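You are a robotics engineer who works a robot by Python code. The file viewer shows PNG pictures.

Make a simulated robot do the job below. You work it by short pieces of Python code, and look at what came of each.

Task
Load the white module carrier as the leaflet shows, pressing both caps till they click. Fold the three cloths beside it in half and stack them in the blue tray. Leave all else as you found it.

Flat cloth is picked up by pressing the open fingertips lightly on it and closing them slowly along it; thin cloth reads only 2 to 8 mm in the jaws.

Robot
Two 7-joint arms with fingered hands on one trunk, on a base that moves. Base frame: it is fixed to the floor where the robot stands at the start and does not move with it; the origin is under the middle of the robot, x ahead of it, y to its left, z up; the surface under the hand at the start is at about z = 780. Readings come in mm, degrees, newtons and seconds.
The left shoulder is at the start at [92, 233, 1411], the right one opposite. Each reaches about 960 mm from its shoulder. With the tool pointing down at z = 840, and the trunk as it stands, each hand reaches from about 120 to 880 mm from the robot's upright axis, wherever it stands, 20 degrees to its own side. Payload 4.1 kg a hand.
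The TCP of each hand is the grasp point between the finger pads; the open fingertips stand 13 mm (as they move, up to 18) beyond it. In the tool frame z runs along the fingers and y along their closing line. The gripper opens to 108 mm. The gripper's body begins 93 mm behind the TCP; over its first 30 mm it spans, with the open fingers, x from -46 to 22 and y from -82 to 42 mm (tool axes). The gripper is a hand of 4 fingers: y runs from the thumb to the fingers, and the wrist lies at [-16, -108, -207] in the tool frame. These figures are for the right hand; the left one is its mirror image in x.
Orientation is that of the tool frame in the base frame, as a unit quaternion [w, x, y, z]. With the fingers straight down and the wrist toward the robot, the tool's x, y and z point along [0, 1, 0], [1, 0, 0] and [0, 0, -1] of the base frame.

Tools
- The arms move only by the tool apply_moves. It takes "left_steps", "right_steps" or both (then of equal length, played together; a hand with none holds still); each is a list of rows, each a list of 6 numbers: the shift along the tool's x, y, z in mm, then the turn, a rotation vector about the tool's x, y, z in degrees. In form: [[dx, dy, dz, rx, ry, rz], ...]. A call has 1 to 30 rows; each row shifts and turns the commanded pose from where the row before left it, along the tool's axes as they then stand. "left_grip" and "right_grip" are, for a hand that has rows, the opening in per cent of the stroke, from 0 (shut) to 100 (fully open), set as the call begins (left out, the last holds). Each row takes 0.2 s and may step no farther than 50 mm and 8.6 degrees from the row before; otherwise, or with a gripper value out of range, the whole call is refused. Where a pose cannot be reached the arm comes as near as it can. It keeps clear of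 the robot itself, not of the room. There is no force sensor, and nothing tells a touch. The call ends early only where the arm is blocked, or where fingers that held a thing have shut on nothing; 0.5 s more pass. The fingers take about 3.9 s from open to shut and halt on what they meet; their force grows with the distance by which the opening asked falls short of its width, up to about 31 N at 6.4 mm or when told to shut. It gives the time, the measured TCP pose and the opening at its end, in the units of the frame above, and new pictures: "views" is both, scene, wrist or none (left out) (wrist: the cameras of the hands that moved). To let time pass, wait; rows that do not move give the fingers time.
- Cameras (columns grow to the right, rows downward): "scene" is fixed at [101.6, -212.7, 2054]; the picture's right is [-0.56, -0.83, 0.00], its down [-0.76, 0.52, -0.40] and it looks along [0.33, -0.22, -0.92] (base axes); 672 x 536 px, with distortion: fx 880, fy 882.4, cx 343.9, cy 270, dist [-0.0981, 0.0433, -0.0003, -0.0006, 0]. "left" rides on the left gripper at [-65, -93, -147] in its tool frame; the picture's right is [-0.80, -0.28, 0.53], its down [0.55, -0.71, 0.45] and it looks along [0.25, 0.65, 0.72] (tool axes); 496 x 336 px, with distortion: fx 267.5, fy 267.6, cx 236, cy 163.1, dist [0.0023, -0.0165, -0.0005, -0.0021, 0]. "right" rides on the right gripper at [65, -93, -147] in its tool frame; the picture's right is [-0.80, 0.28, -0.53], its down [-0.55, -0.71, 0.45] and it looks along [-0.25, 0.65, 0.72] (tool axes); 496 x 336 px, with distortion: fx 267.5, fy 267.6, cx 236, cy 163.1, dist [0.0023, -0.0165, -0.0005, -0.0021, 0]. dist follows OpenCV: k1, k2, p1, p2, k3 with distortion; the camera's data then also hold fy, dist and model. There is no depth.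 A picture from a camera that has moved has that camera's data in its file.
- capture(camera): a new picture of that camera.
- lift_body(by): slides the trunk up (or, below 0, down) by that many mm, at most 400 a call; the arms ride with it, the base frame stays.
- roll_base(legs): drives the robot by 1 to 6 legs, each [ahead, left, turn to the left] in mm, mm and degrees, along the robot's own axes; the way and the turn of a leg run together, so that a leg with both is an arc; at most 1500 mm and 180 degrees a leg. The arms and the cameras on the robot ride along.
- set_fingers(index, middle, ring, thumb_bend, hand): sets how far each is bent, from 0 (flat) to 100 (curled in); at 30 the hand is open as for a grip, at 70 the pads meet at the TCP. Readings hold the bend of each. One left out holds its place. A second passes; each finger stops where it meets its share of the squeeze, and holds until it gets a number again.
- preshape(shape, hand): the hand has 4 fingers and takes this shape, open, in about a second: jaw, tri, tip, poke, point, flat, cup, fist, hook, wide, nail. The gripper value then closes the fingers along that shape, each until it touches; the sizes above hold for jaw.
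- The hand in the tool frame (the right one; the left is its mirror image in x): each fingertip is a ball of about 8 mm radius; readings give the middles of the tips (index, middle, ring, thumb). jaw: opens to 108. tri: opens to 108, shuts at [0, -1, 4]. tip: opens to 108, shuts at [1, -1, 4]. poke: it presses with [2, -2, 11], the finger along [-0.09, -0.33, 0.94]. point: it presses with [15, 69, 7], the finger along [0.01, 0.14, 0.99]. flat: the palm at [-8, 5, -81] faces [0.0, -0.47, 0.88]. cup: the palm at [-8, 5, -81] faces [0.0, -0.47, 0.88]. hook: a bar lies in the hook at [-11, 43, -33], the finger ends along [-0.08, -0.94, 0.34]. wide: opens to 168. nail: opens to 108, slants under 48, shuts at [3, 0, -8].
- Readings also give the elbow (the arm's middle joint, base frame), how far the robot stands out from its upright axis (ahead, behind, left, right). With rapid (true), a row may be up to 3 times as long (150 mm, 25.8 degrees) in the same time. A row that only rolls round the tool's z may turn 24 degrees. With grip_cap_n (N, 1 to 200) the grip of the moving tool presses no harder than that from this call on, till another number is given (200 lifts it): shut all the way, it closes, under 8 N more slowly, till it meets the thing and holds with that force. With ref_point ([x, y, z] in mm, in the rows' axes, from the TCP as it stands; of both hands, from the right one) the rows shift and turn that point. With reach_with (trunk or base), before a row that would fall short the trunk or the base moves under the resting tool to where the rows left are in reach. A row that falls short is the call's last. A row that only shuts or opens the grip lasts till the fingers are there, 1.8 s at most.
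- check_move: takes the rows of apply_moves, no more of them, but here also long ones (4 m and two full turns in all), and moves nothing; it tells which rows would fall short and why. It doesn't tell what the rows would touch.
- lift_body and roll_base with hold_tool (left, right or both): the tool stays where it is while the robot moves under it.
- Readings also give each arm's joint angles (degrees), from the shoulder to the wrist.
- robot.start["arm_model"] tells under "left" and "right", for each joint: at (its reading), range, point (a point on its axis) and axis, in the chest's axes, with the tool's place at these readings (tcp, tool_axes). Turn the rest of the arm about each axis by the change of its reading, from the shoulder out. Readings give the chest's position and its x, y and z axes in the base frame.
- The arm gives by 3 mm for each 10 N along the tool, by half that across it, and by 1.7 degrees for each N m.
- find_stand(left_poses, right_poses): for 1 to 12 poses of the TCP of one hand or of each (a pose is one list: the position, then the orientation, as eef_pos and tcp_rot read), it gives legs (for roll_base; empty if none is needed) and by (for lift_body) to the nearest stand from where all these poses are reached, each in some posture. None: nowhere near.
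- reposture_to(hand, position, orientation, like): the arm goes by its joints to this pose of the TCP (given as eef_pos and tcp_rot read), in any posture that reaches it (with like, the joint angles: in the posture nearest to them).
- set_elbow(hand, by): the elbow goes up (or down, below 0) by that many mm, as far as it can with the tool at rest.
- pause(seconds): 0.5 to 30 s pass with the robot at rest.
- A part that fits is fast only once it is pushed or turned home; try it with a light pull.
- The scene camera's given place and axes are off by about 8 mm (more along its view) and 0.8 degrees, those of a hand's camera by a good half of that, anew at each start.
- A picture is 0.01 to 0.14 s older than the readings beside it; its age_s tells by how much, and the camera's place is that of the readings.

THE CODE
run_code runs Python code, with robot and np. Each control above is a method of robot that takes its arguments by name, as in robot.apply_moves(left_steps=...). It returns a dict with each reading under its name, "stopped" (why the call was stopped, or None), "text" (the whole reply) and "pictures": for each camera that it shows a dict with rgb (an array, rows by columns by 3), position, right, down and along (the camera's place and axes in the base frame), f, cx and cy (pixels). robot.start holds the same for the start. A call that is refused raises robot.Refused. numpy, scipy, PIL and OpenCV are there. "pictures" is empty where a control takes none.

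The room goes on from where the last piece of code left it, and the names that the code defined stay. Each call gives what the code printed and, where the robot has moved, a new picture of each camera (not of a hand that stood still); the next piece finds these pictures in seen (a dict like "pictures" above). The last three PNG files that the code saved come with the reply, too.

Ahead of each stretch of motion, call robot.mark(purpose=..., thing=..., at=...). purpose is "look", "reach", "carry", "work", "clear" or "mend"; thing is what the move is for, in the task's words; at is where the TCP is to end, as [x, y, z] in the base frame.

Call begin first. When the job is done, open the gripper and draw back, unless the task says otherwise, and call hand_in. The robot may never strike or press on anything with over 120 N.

Request:
begin()

```text
The code runs in /workdir/runs/start0.
time_s: 0.0
left_eef_pos: [682.7, -76.2, 972.0]
left_tcp_rot: [-0.001, 0.707, 0.707, 0.0]
left_gripper_width: 107.5
left_shape: jaw
left_bend: [30.0, 30.0, 30.0, 30.0]
left_fingertips: [[-9.4, 61.2, 3.6], [9.8, 61.3, 4.2], [27.4, 61.8, -0.6], [6.7, -60.5, 1.8]]
left_joint angles: [92.4, 14.5, -122.7, 85.2, 46.0, -49.6, 122.2]
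left_elbow: [473.0, 191.0, 1397.0]
right_eef_pos: [382.9, -555.7, 1008.1]
right_tcp_rot: [-0.001, 0.707, 0.708, -0.001]
right_gripper_width: 107.9
right_shape: jaw
right_bend: [30.0, 30.0, 30.0, 30.0]
right_fingertips: [[9.3, 60.7, 4.2], [-9.9, 62.0, 3.6], [-27.6, 61.9, -0.1], [-7.6, -61.2, 2.5]]
right_joint angles: [-45.5, 105.0, -11.6, 108.4, -44.4, -6.9, 141.2]
right_elbow: [61.0, -613.0, 1474.0]
trunk travel left (down, up): [-896.0, 44.0]
robot x, y, heading: [2.2, -3.3, -0.1]
stands out: [760.0, 290.0, 300.0, 700.0]
chest position: [4.6, -3.6, 1389.0]
chest axes: [[1.0, 0.0, -0.0033], [0.0, 1.0, 0.0026], [0.0033, -0.0026, 1.0]]
at 0 s; pictures: scene, right, left
```

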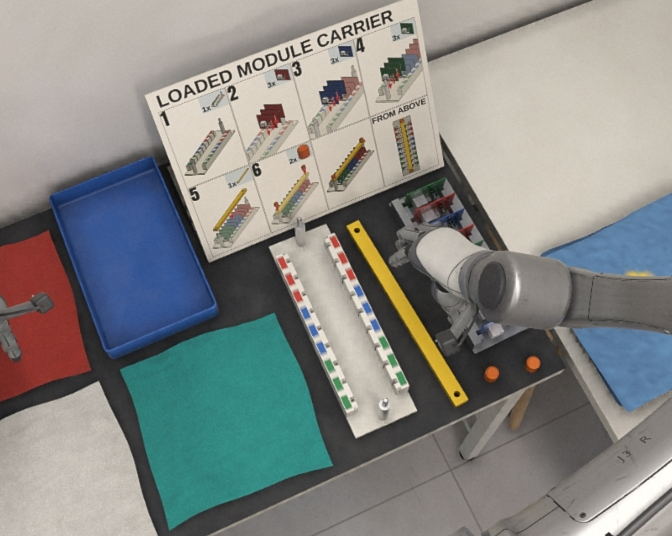

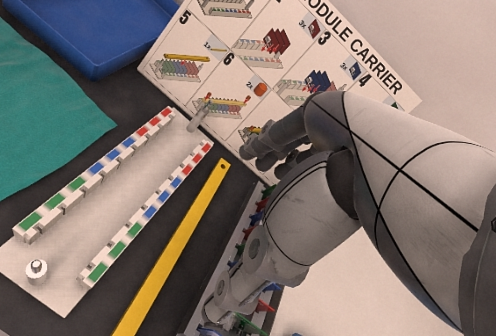

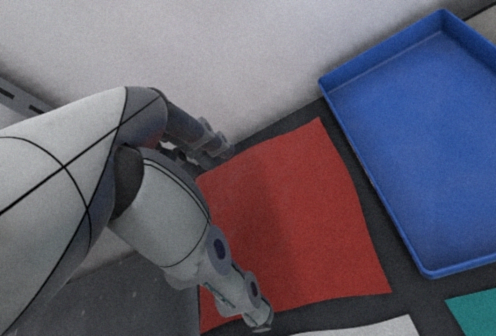

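```python
from PIL import Image
import cv2, json
st=robot.start
print(st.keys())
for k,v in st['pictures'].items():
    print(k,{a:(b if a!='rgb' else b.shape) for a,b in v.items()})
print(json.dumps(st['arm_model'],default=lambda o:np.asarray(o).tolist())[:4000])
def up(img,box,s,name):
    x0,y0,x1,y1=box
    im=Image.fromarray(np.asarray(img)[y0:y1,x0:x1]).resize((int((x1-x0)*s),int((y1-y0)*s)),Image.BICUBIC); im.save(name)
P0=st['pictures']
up(P0['scene']['rgb'],(140,0,460,270),4,'a.png')
up(P0['scene']['rgb'],(250,160,580,450),4,'b.png')
up(P0['right']['rgb'],(0,0,496,336),3,'c.png')
```

```text
dict_keys(['stopped', 'text', 'time_s', 'left_eef_pos', 'left_tcp_rot', 'left_gripper_width', 'left_shape', 'left_bend', 'left_fingertips', 'left_joint angles', 'left_elbow', 'right_eef_pos', 'right_tcp_rot', 'right_gripper_width', 'right_shape', 'right_bend', 'right_fingertips', 'right_joint angles', 'right_elbow', 'trunk travel left (down, up)', 'robot x, y, heading', 'stands out', 'chest position', 'chest axes', 'pictures', 'arm_model'])
scene {'position': array([ 101.6, -212.7, 2054. ]), 'right': array([-0.5609, -0.8279,  0.    ]), 'down': array([-0.7605,  0.5152, -0.3953]), 'along': array([ 0.3273, -0.2217, -0.9185]), 'f': 880.0, 'cx': 343.9, 'cy': 270.0, 'fy': 882.4, 'dist': array([-0.0981,  0.0433, -0.0003, -0.0006,  0.    ]), 'model': 'radial', 'age_s': 0.066, 'rgb': (536, 672, 3)}
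right {'position': array([ 291. , -489.8, 1156.4]), 'right': array([ 0.2872, -0.7964,  0.5322]), 'down': array([-0.7041, -0.5523, -0.4464]), 'along': array([ 0.6495, -0.2466, -0.7193]), 'f': 267.5, 'cx': 236.0, 'cy': 163.1, 'fy': 267.6, 'dist': array([ 0.0023, -0.0165, -0.0005, -0.0021,  0.    ]), 'model': 'radial', 'age_s': 0.041, 'rgb': (336, 496, 3)}
left {'position': array([ 589.9, -142.8, 1119.6]), 'right': array([-0.2822, -0.7981, -0.5323]), 'down': array([-0.7071,  0.548 , -0.4468]), 'along': array([ 0.6484,  0.2502, -0.7191]), 'f': 267.5, 'cx': 236.0, 'cy': 163.1, 'fy': 267.6, 'dist': array([ 0.0023, -0.0165, -0.0005, -0.0021,  0.    ]), 'model': 'radial', 'age_s': 0.039, 'rgb': (336, 496, 3)}
{"left": {"at": [92.36, 14.52, -122.72, 85.17, 45.97, -49.59, 122.23], "range": [[-66.0, 170.0], [-23.0, 147.0], [-147.0, 147.0], [2.0, 144.0], [-164.0, 164.0], [-115.0, 115.0], [-172.0, 172.0]], "point": [[65.4, 169.3, 0.1], [87.1, 236.2, 21.6], [201.7, 229.7, 24.9], [468.8, 194.3, 8.6], [507.5, 125.8, -68.7], [567.0, -54.1, -205.5], [600.4, -54.3, -249.3]], "axis": [[0.001, -0.9561, -0.293], [-0.0443, -0.2928, 0.9552], [-0.998, 0.0565, -0.0289], [0.0618, 0.7623, -0.6443], [-0.0697, 0.6472, 0.7591], [-0.6729, 0.5312, -0.5147], [-0.6059, 0.0033, 0.7955]], "slides": [false, false, false, false, false, false, false], "tcp": [676.3, -71.1, -411.9], "tool_axes": [[0.0, 1.0, -0.0041], [1.0, 0.0, 0.0051], [0.0051, -0.0041, -1.0]]}, "right": {"at": [-45.51, 105.03, -11.64, 108.38, -44.4, -6.92, 141.2], "range": [[-66.0, 170.0], [-23.0, 147.0], [-147.0, 147.0], [2.0, 144.0], [-164.0, 164.0], [-115.0, 115.0], [-172.0, 172.0]], "point": [[65.4, -162.1, 0.9], [49.9, -233.7, 7.3], [46.7, -344.2, 38.6], [56.5, -609.6, 86.3], [116.6, -633.1, -3.0], [267.1, -565.8, -168.7], [300.4, -566.0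, -212.5]], "axis": [[-0.001, -0.9546, 0.298], [-0.703, 0.2126, 0.6787], [-0.0278, -0.9618, 0.2725], [0.8378, 0.1262, 0.5311], [0.5261, 0.0726, -0.8473], [0.4967, 0.7824, 0.3755], [0.6055, -0.0024, -0.7958]], "slides": [false, false, false, false, false, false, false], "tcp": [376.3, -550.4, -375.3], "tool_axes": [[-0.0025, 1.0, -0.005], [1.0, 0.0025, 0.0046], [0.0047, -0.005, -1.0]]}}
at 0 s; pictures: a.png, b.png, c.png
```

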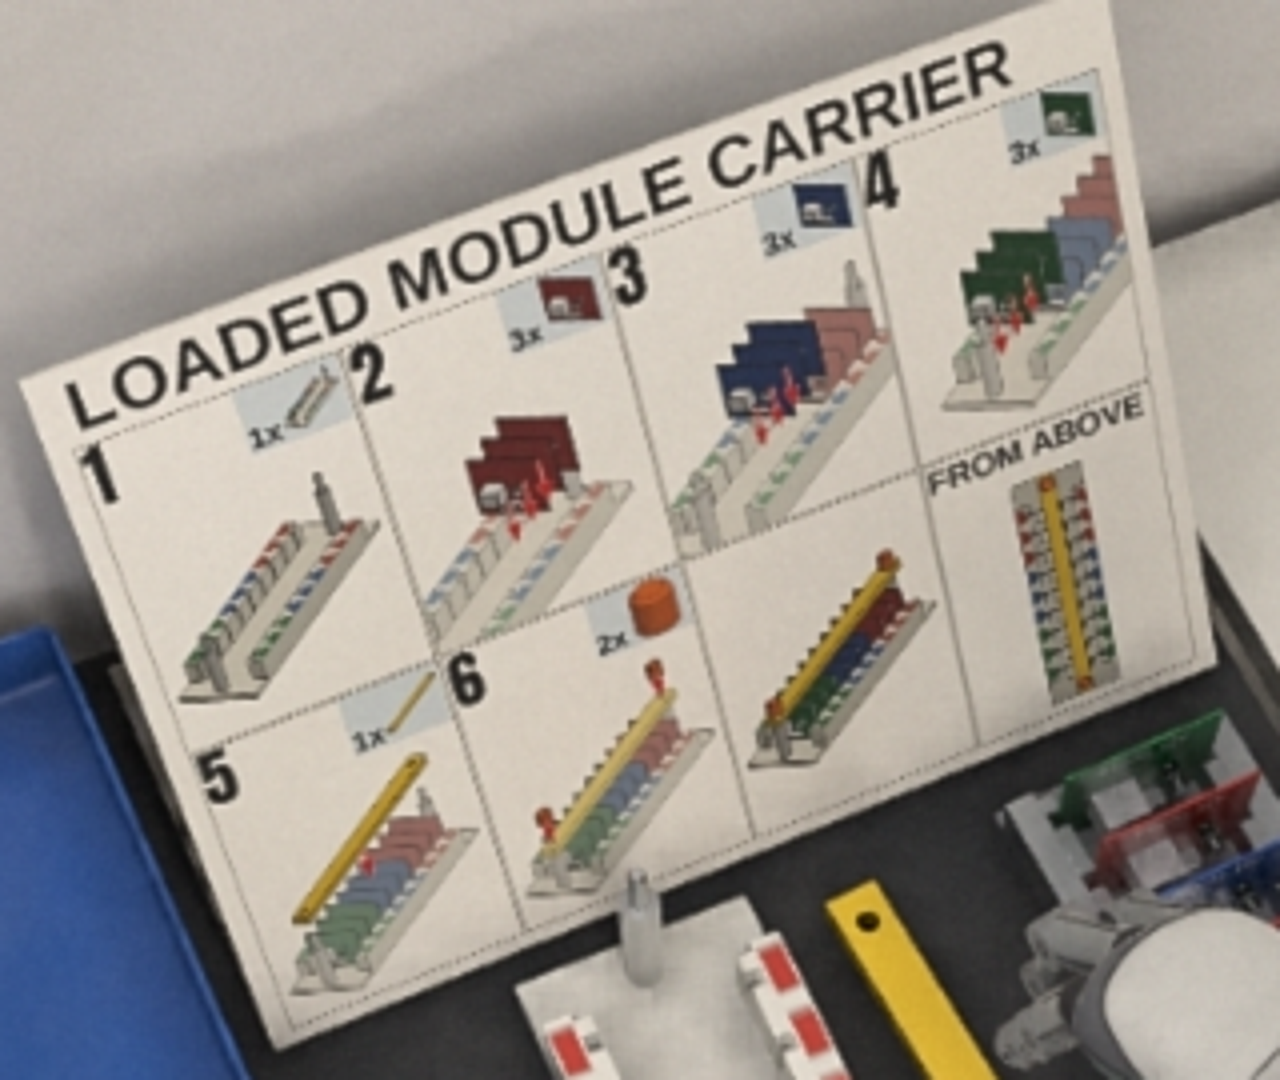

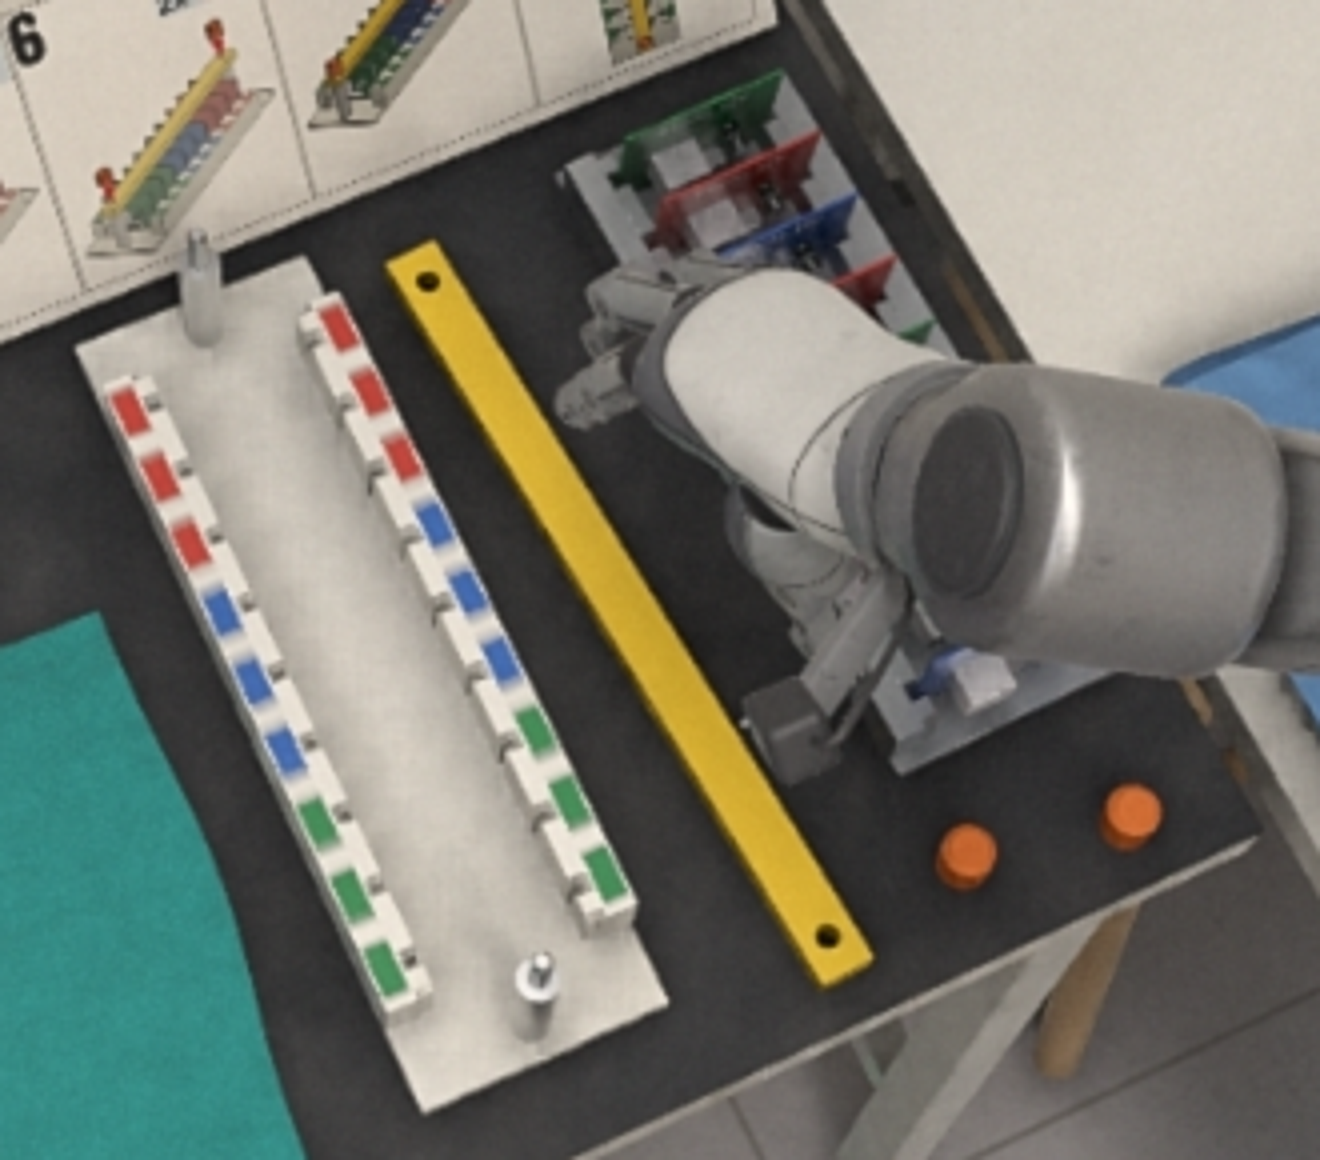

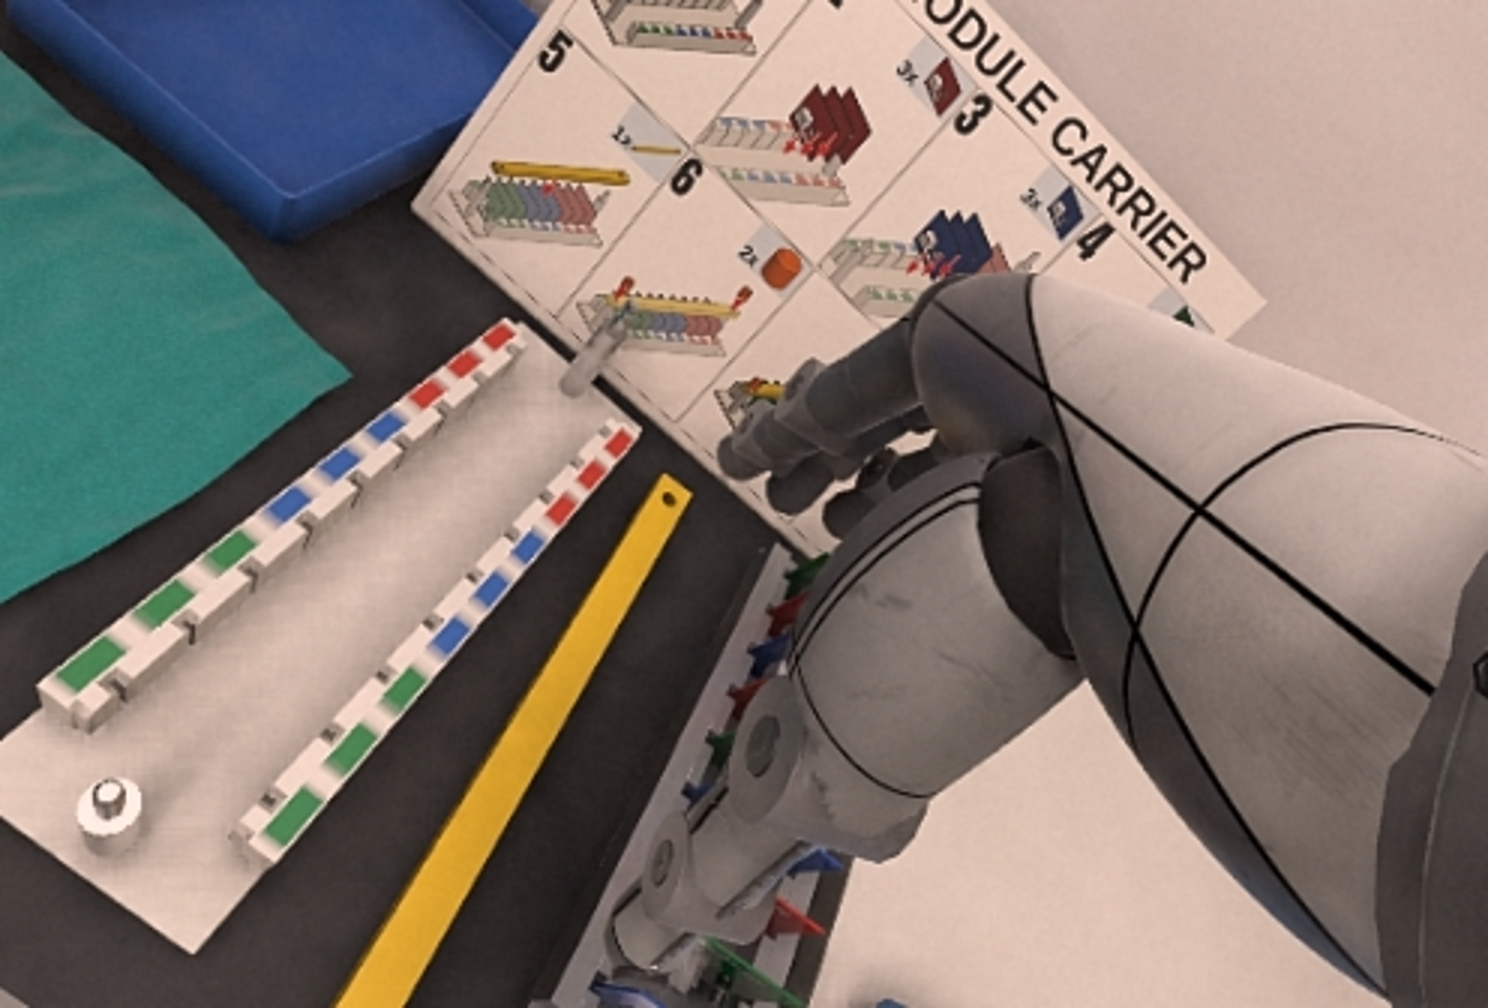

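```python
from scipy.spatial.transform import Rotation as Rot
np.set_printoptions(precision=2,suppress=True,linewidth=160)
def camR(c):
    R=np.array([c['right'],c['down'],c['along']],float)
    u,s,vt=np.linalg.svd(R); return u@vt
def camK(c): return np.array([[c['f'],0,c['cx']],[0,c.get('fy',c['f']),c['cy']],[0,0,1.]])
def proj(c,P):
    P=np.asarray(P,float); sh=P.shape
    q=(P.reshape(-1,3)-c['position'])@camR(c).T
    x=q[:,0]/q[:,2]; y=q[:,1]/q[:,2]
    k1,k2,p1,p2,k3=c['dist']; r2=x*x+y*y
    d=1+k1*r2+k2*r2*r2+k3*r2**3
    xd=x*d+2*p1*x*y+p2*(r2+2*x*x); yd=y*d+p1*(r2+2*y*y)+2*p2*x*y
    uv=np.stack([c['f']*xd+c['cx'],c.get('fy',c['f'])*yd+c['cy']],1)
    uv[(q[:,2]<=0)|(r2>2.0)]=-1e4
    return uv.reshape(sh[:-1]+(2,))
def ray(c,uv):
    uv=np.asarray(uv,float).reshape(-1,1,2)
    n=cv2.undistortPointsIter(uv,camK(c),np.array(c['dist'],float),None,None,(3,50,1e-9)).reshape(-1,2)
    d=np.c_[n,np.ones(len(n))]@camR(c)
    return d/np.linalg.norm(d,axis=1,keepdims=True)
def hit(c,uv,z):
    d=ray(c,uv); t=(z-c['position'][2])/d[:,2]
    r=c['position']+d*t[:,None]
    return r[0] if np.asarray(uv).ndim==1 else r
def tri(obs):
    A=np.zeros((3,3));b=np.zeros(3)
    for c,uv in obs:
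        d=ray(c,uv)[0]; M=np.eye(3)-np.outer(d,d); A+=M;b+=M@c['position']
    p=np.linalg.solve(A,b)
    return p,[np.round(proj(c,p)-uv,1) for c,uv in obs]
def ortho(c,z,xr,yr,s,name=None,grid=50):
    xs=np.arange(xr[1],xr[0],-1/s); ys=np.arange(yr[1],yr[0],-1/s)
    X,Y=np.meshgrid(xs,ys,indexing='ij')
    uv=proj(c,np.stack([X,Y,np.full_like(X,z)],-1)).astype(np.float32)
    im=cv2.remap(np.asarray(c['rgb']),uv[...,0],uv[...,1],cv2.INTER_CUBIC)
    if grid:
        for x in np.arange(np.ceil(xr[0]/grid)*grid,xr[1],grid):
            r=int((xr[1]-x)*s); cv2.line(im,(0,r),(12,r),(255,255,0),1); cv2.putText(im,str(int(x)),(14,r+4),0,0.4,(255,255,0),1)
            for y in np.arange(np.ceil(yr[0]/grid)*grid,yr[1],grid):
                cv2.drawMarker(im,(int((yr[1]-y)*s),r),(255,255,0),0,5,1)
        for y in np.arange(np.ceil(yr[0]/grid)*grid,yr[1],grid):
            r=int((yr[1]-y)*s); cv2.line(im,(r,0),(r,12),(255,255,0),1); cv2.putText(im,str(int(y)),(r-14,24),0,0.4,(255,255,0),1)
    if name: Image.fromarray(im).save(name)
    return im
def avgcap(cam,n=8):
    ps=[robot.capture(camera=cam)['pictures'][cam] for _ in range(n)]
    c=dict(ps[-1]); c['rgb']=np.mean([p['rgb'].astype(float) for p in ps],0).round().astype(np.uint8); c['_d']=np.abs(ps[0]['rgb'].astype(float)-ps[-1]['rgb']).mean()
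    return c
S0=avgcap('scene'); R0=avgcap('right'); L0=avgcap('left'); print(S0['_d'],R0['_d'],L0['_d'])
ortho(S0,780,(100,1000),(-900,250),1.2,'a.png')
ortho(R0,780,(100,1000),(-900,250),1.2,'b.png')
ortho(L0,780,(100,1000),(-900,250),1.2,'c.png')
```

```text
1.42188888148543 8.28944852470558 4.077740975422427
at 0 s; pictures: a.png, b.png, c.png
```

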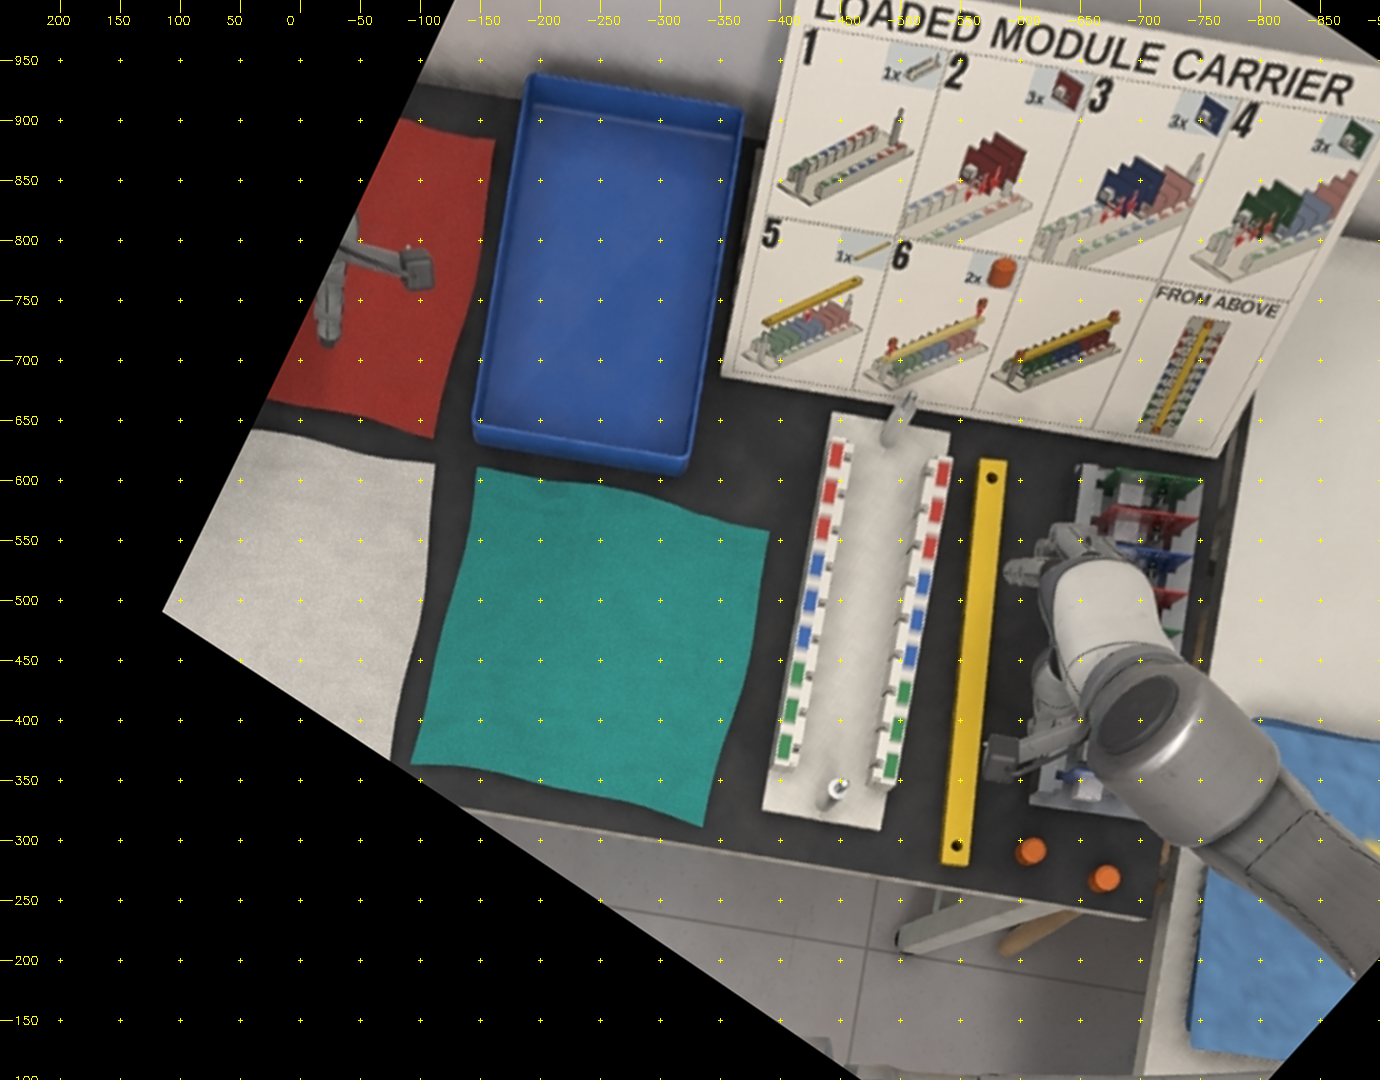

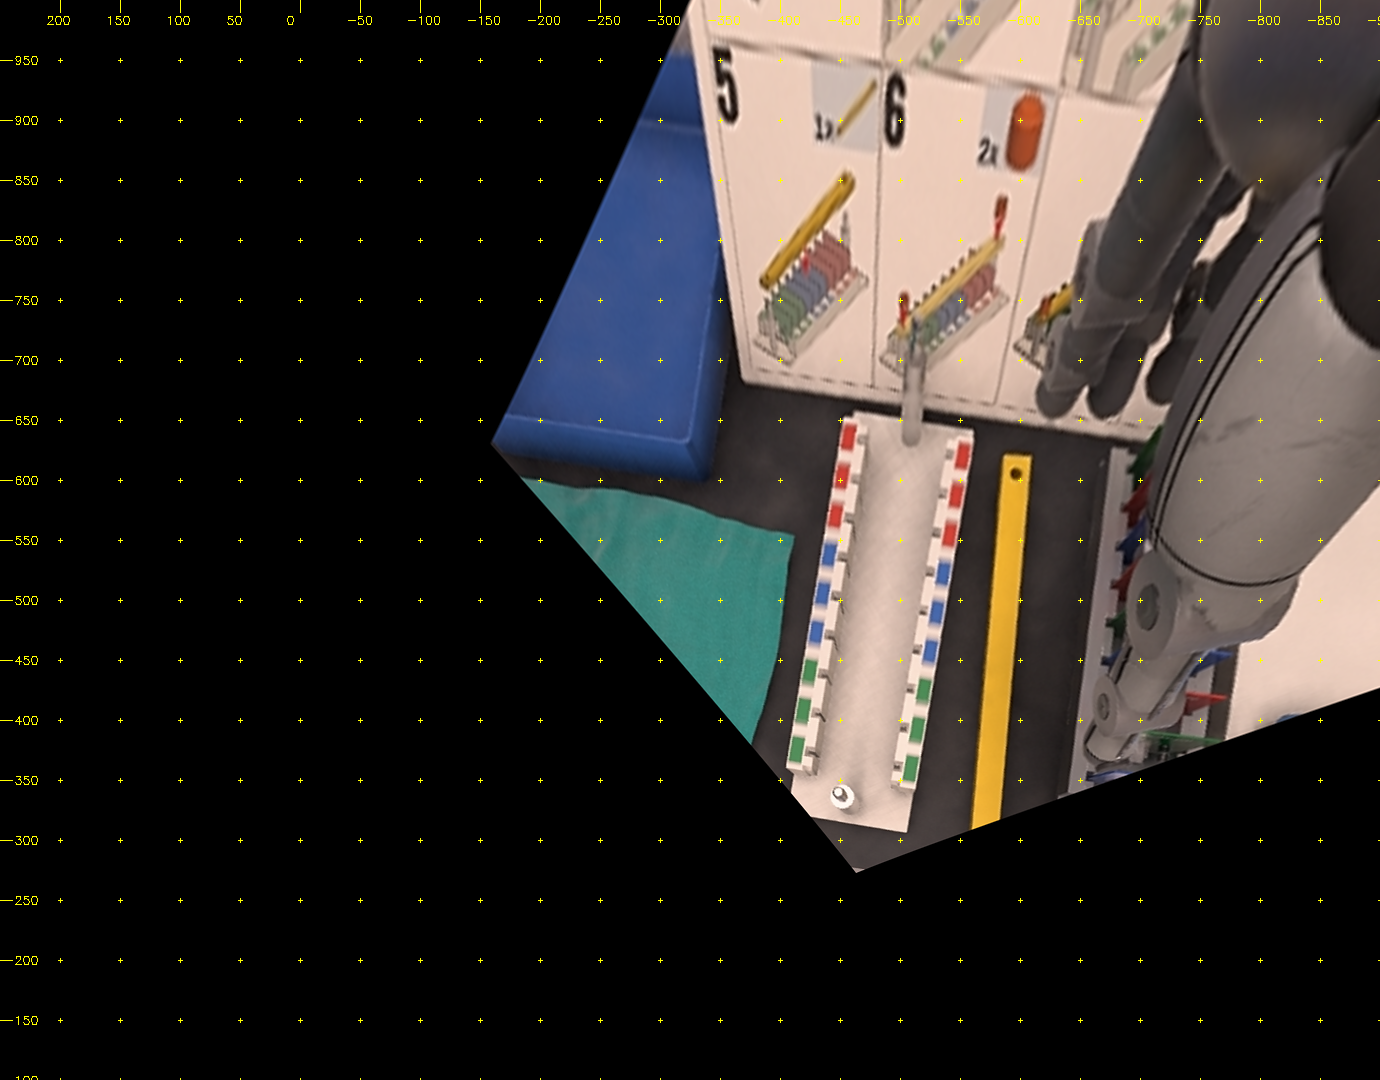

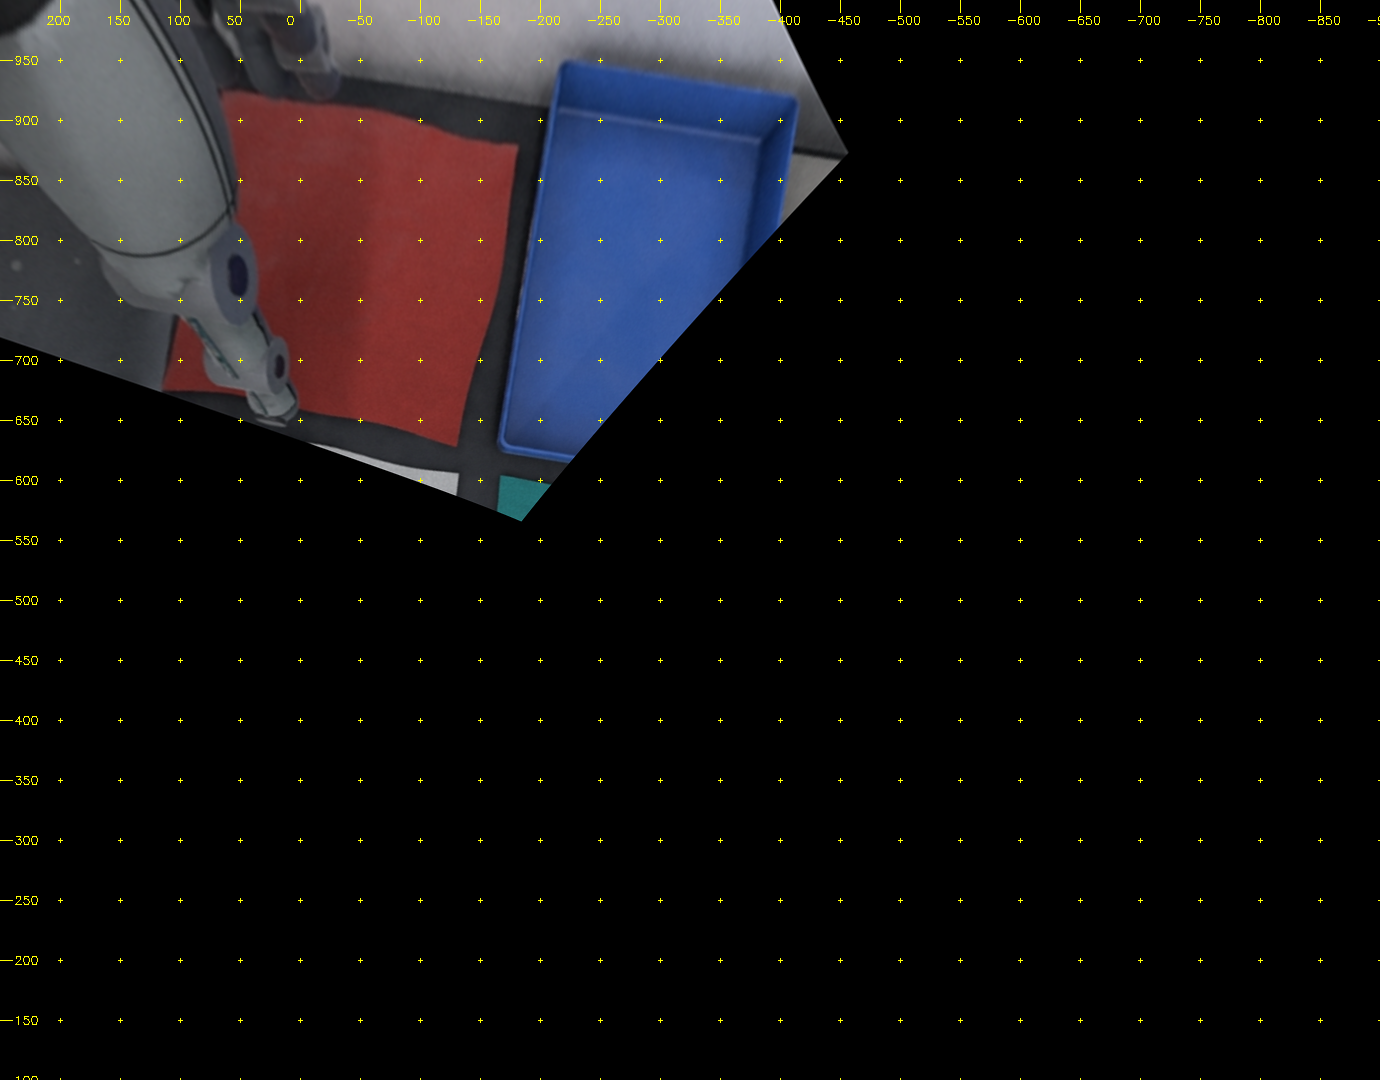

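```python
S0=avgcap('scene',16); R0=avgcap('right',24); L0=avgcap('left',16)
def upg(img,box,s,name,step=10,gain=1.0,gamma=1.0,ret=False):
    x0,y0,x1,y1=box
    M=np.array([[s,0,-x0*s],[0,s,-y0*s]],float)
    im=cv2.warpAffine(np.asarray(img),M,(int((x1-x0)*s),int((y1-y0)*s)),flags=cv2.INTER_CUBIC)
    if gain!=1 or gamma!=1: im=np.clip(255*(im/255.*gain)**gamma,0,255).astype(np.uint8)
    if step:
        for x in range(int(np.ceil(x0/step)*step),int(x1),step):
            u=int((x-x0)*s); cv2.line(im,(u,0),(u,8),(255,255,0),1); cv2.putText(im,str(x),(u-12,20),0,0.4,(255,255,0),1)
            for y in range(int(np.ceil(y0/step)*step),int(y1),step): cv2.drawMarker(im,(u,int((y-y0)*s)),(0,255,255),0,3,1)
        for y in range(int(np.ceil(y0/step)*step),int(y1),step):
            v=int((y-y0)*s); cv2.line(im,(0,v),(8,v),(255,255,0),1); cv2.putText(im,str(y),(10,v+4),0,0.4,(255,255,0),1)
    if name: Image.fromarray(im).save(name)
    if ret: return im
upg(S0['rgb'],(225,30,425,170),7,'a.png',0)
upg(S0['rgb'],(380,165,560,390),6,'b.png',10,gamma=0.7)
upg(R0['rgb'],(200,0,400,130),7,'c.png',0)
```

```text
at 0 s; pictures: a.png, b.png, c.png
```

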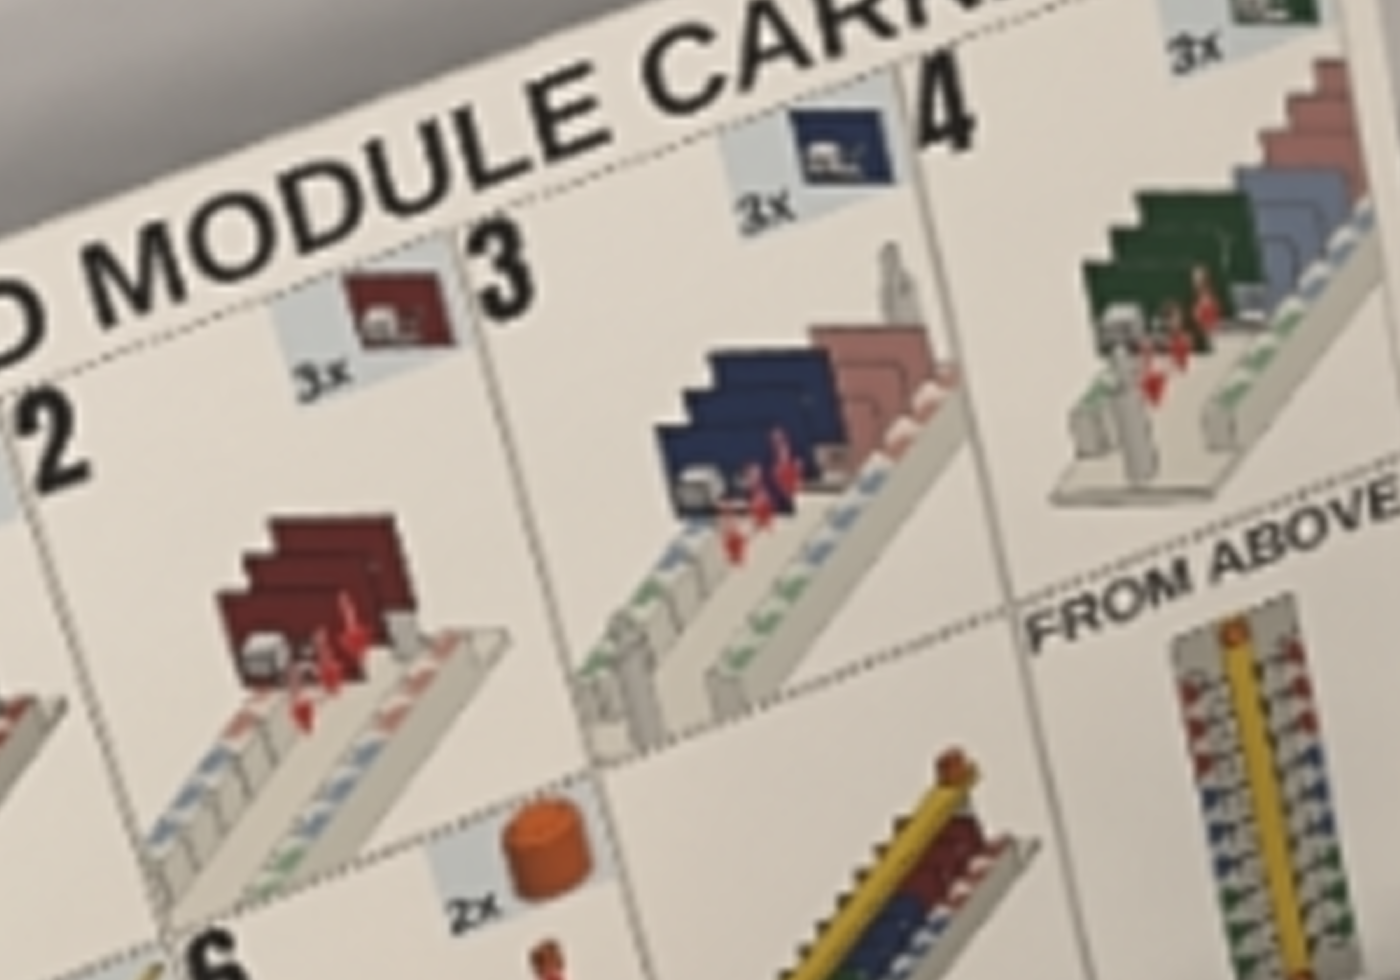

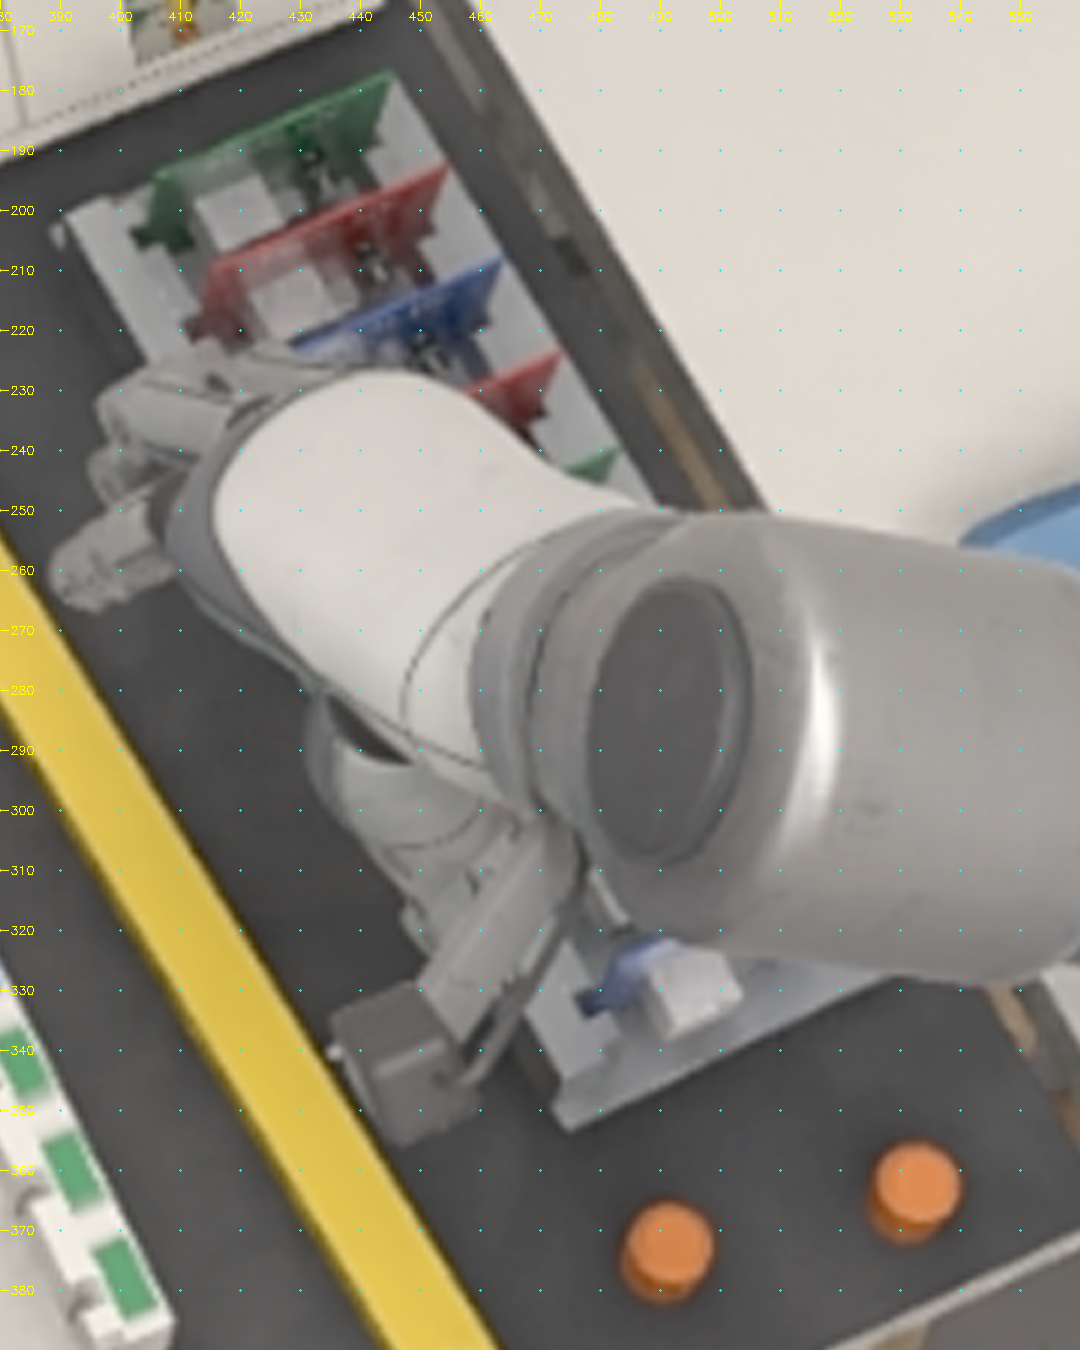

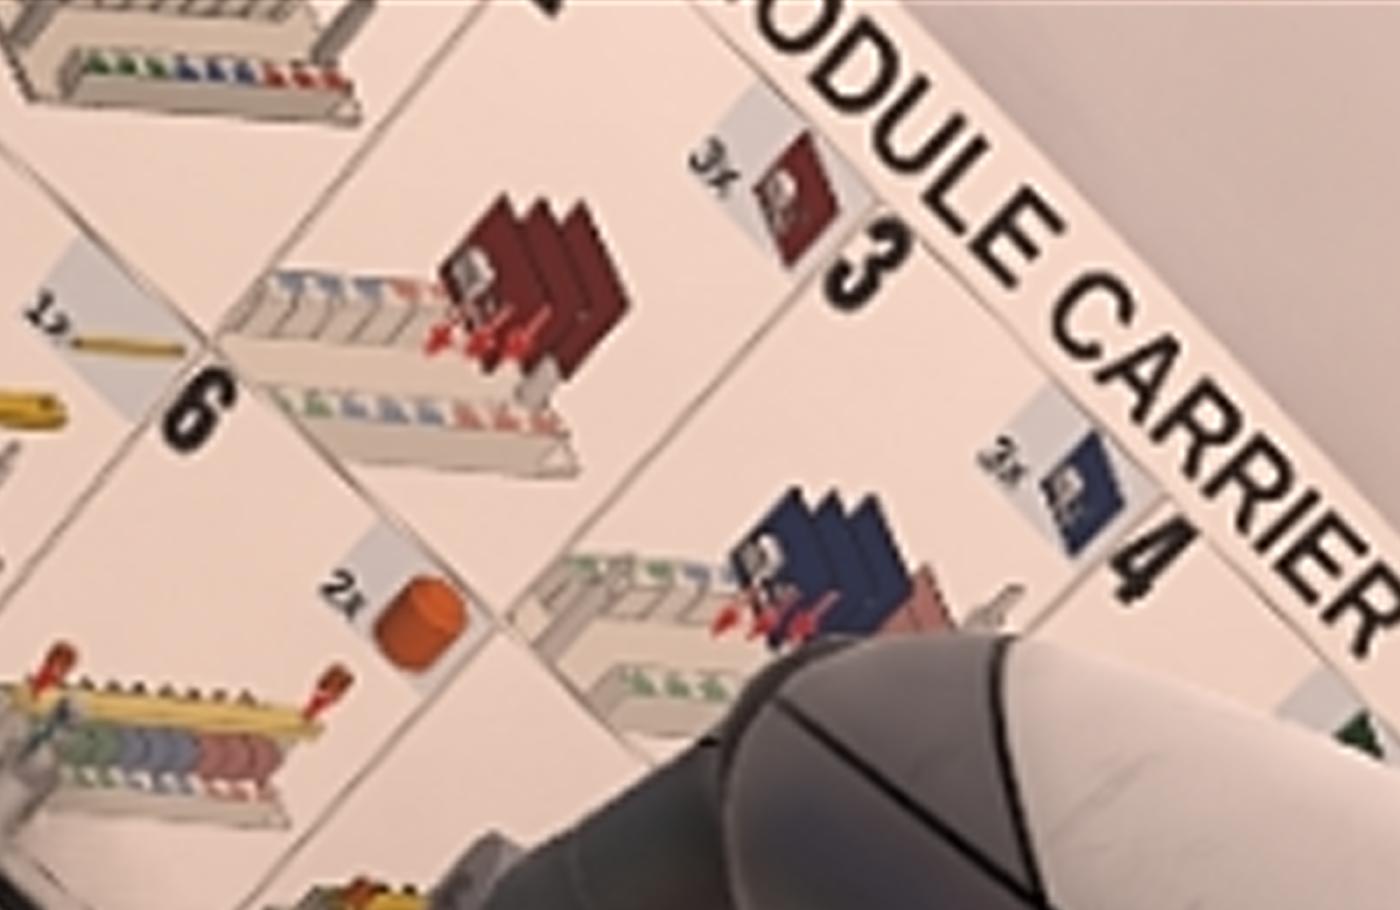

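```python
upg(S0['rgb'],(260,205,380,335),9,'a.png',10)
upg(S0['rgb'],(305,320,480,445),8,'b.png',10)
upg(R0['rgb'],(0,170,170,336),7,'c.png',10)
```

```text
at 0 s; pictures: a.png, b.png, c.png
```

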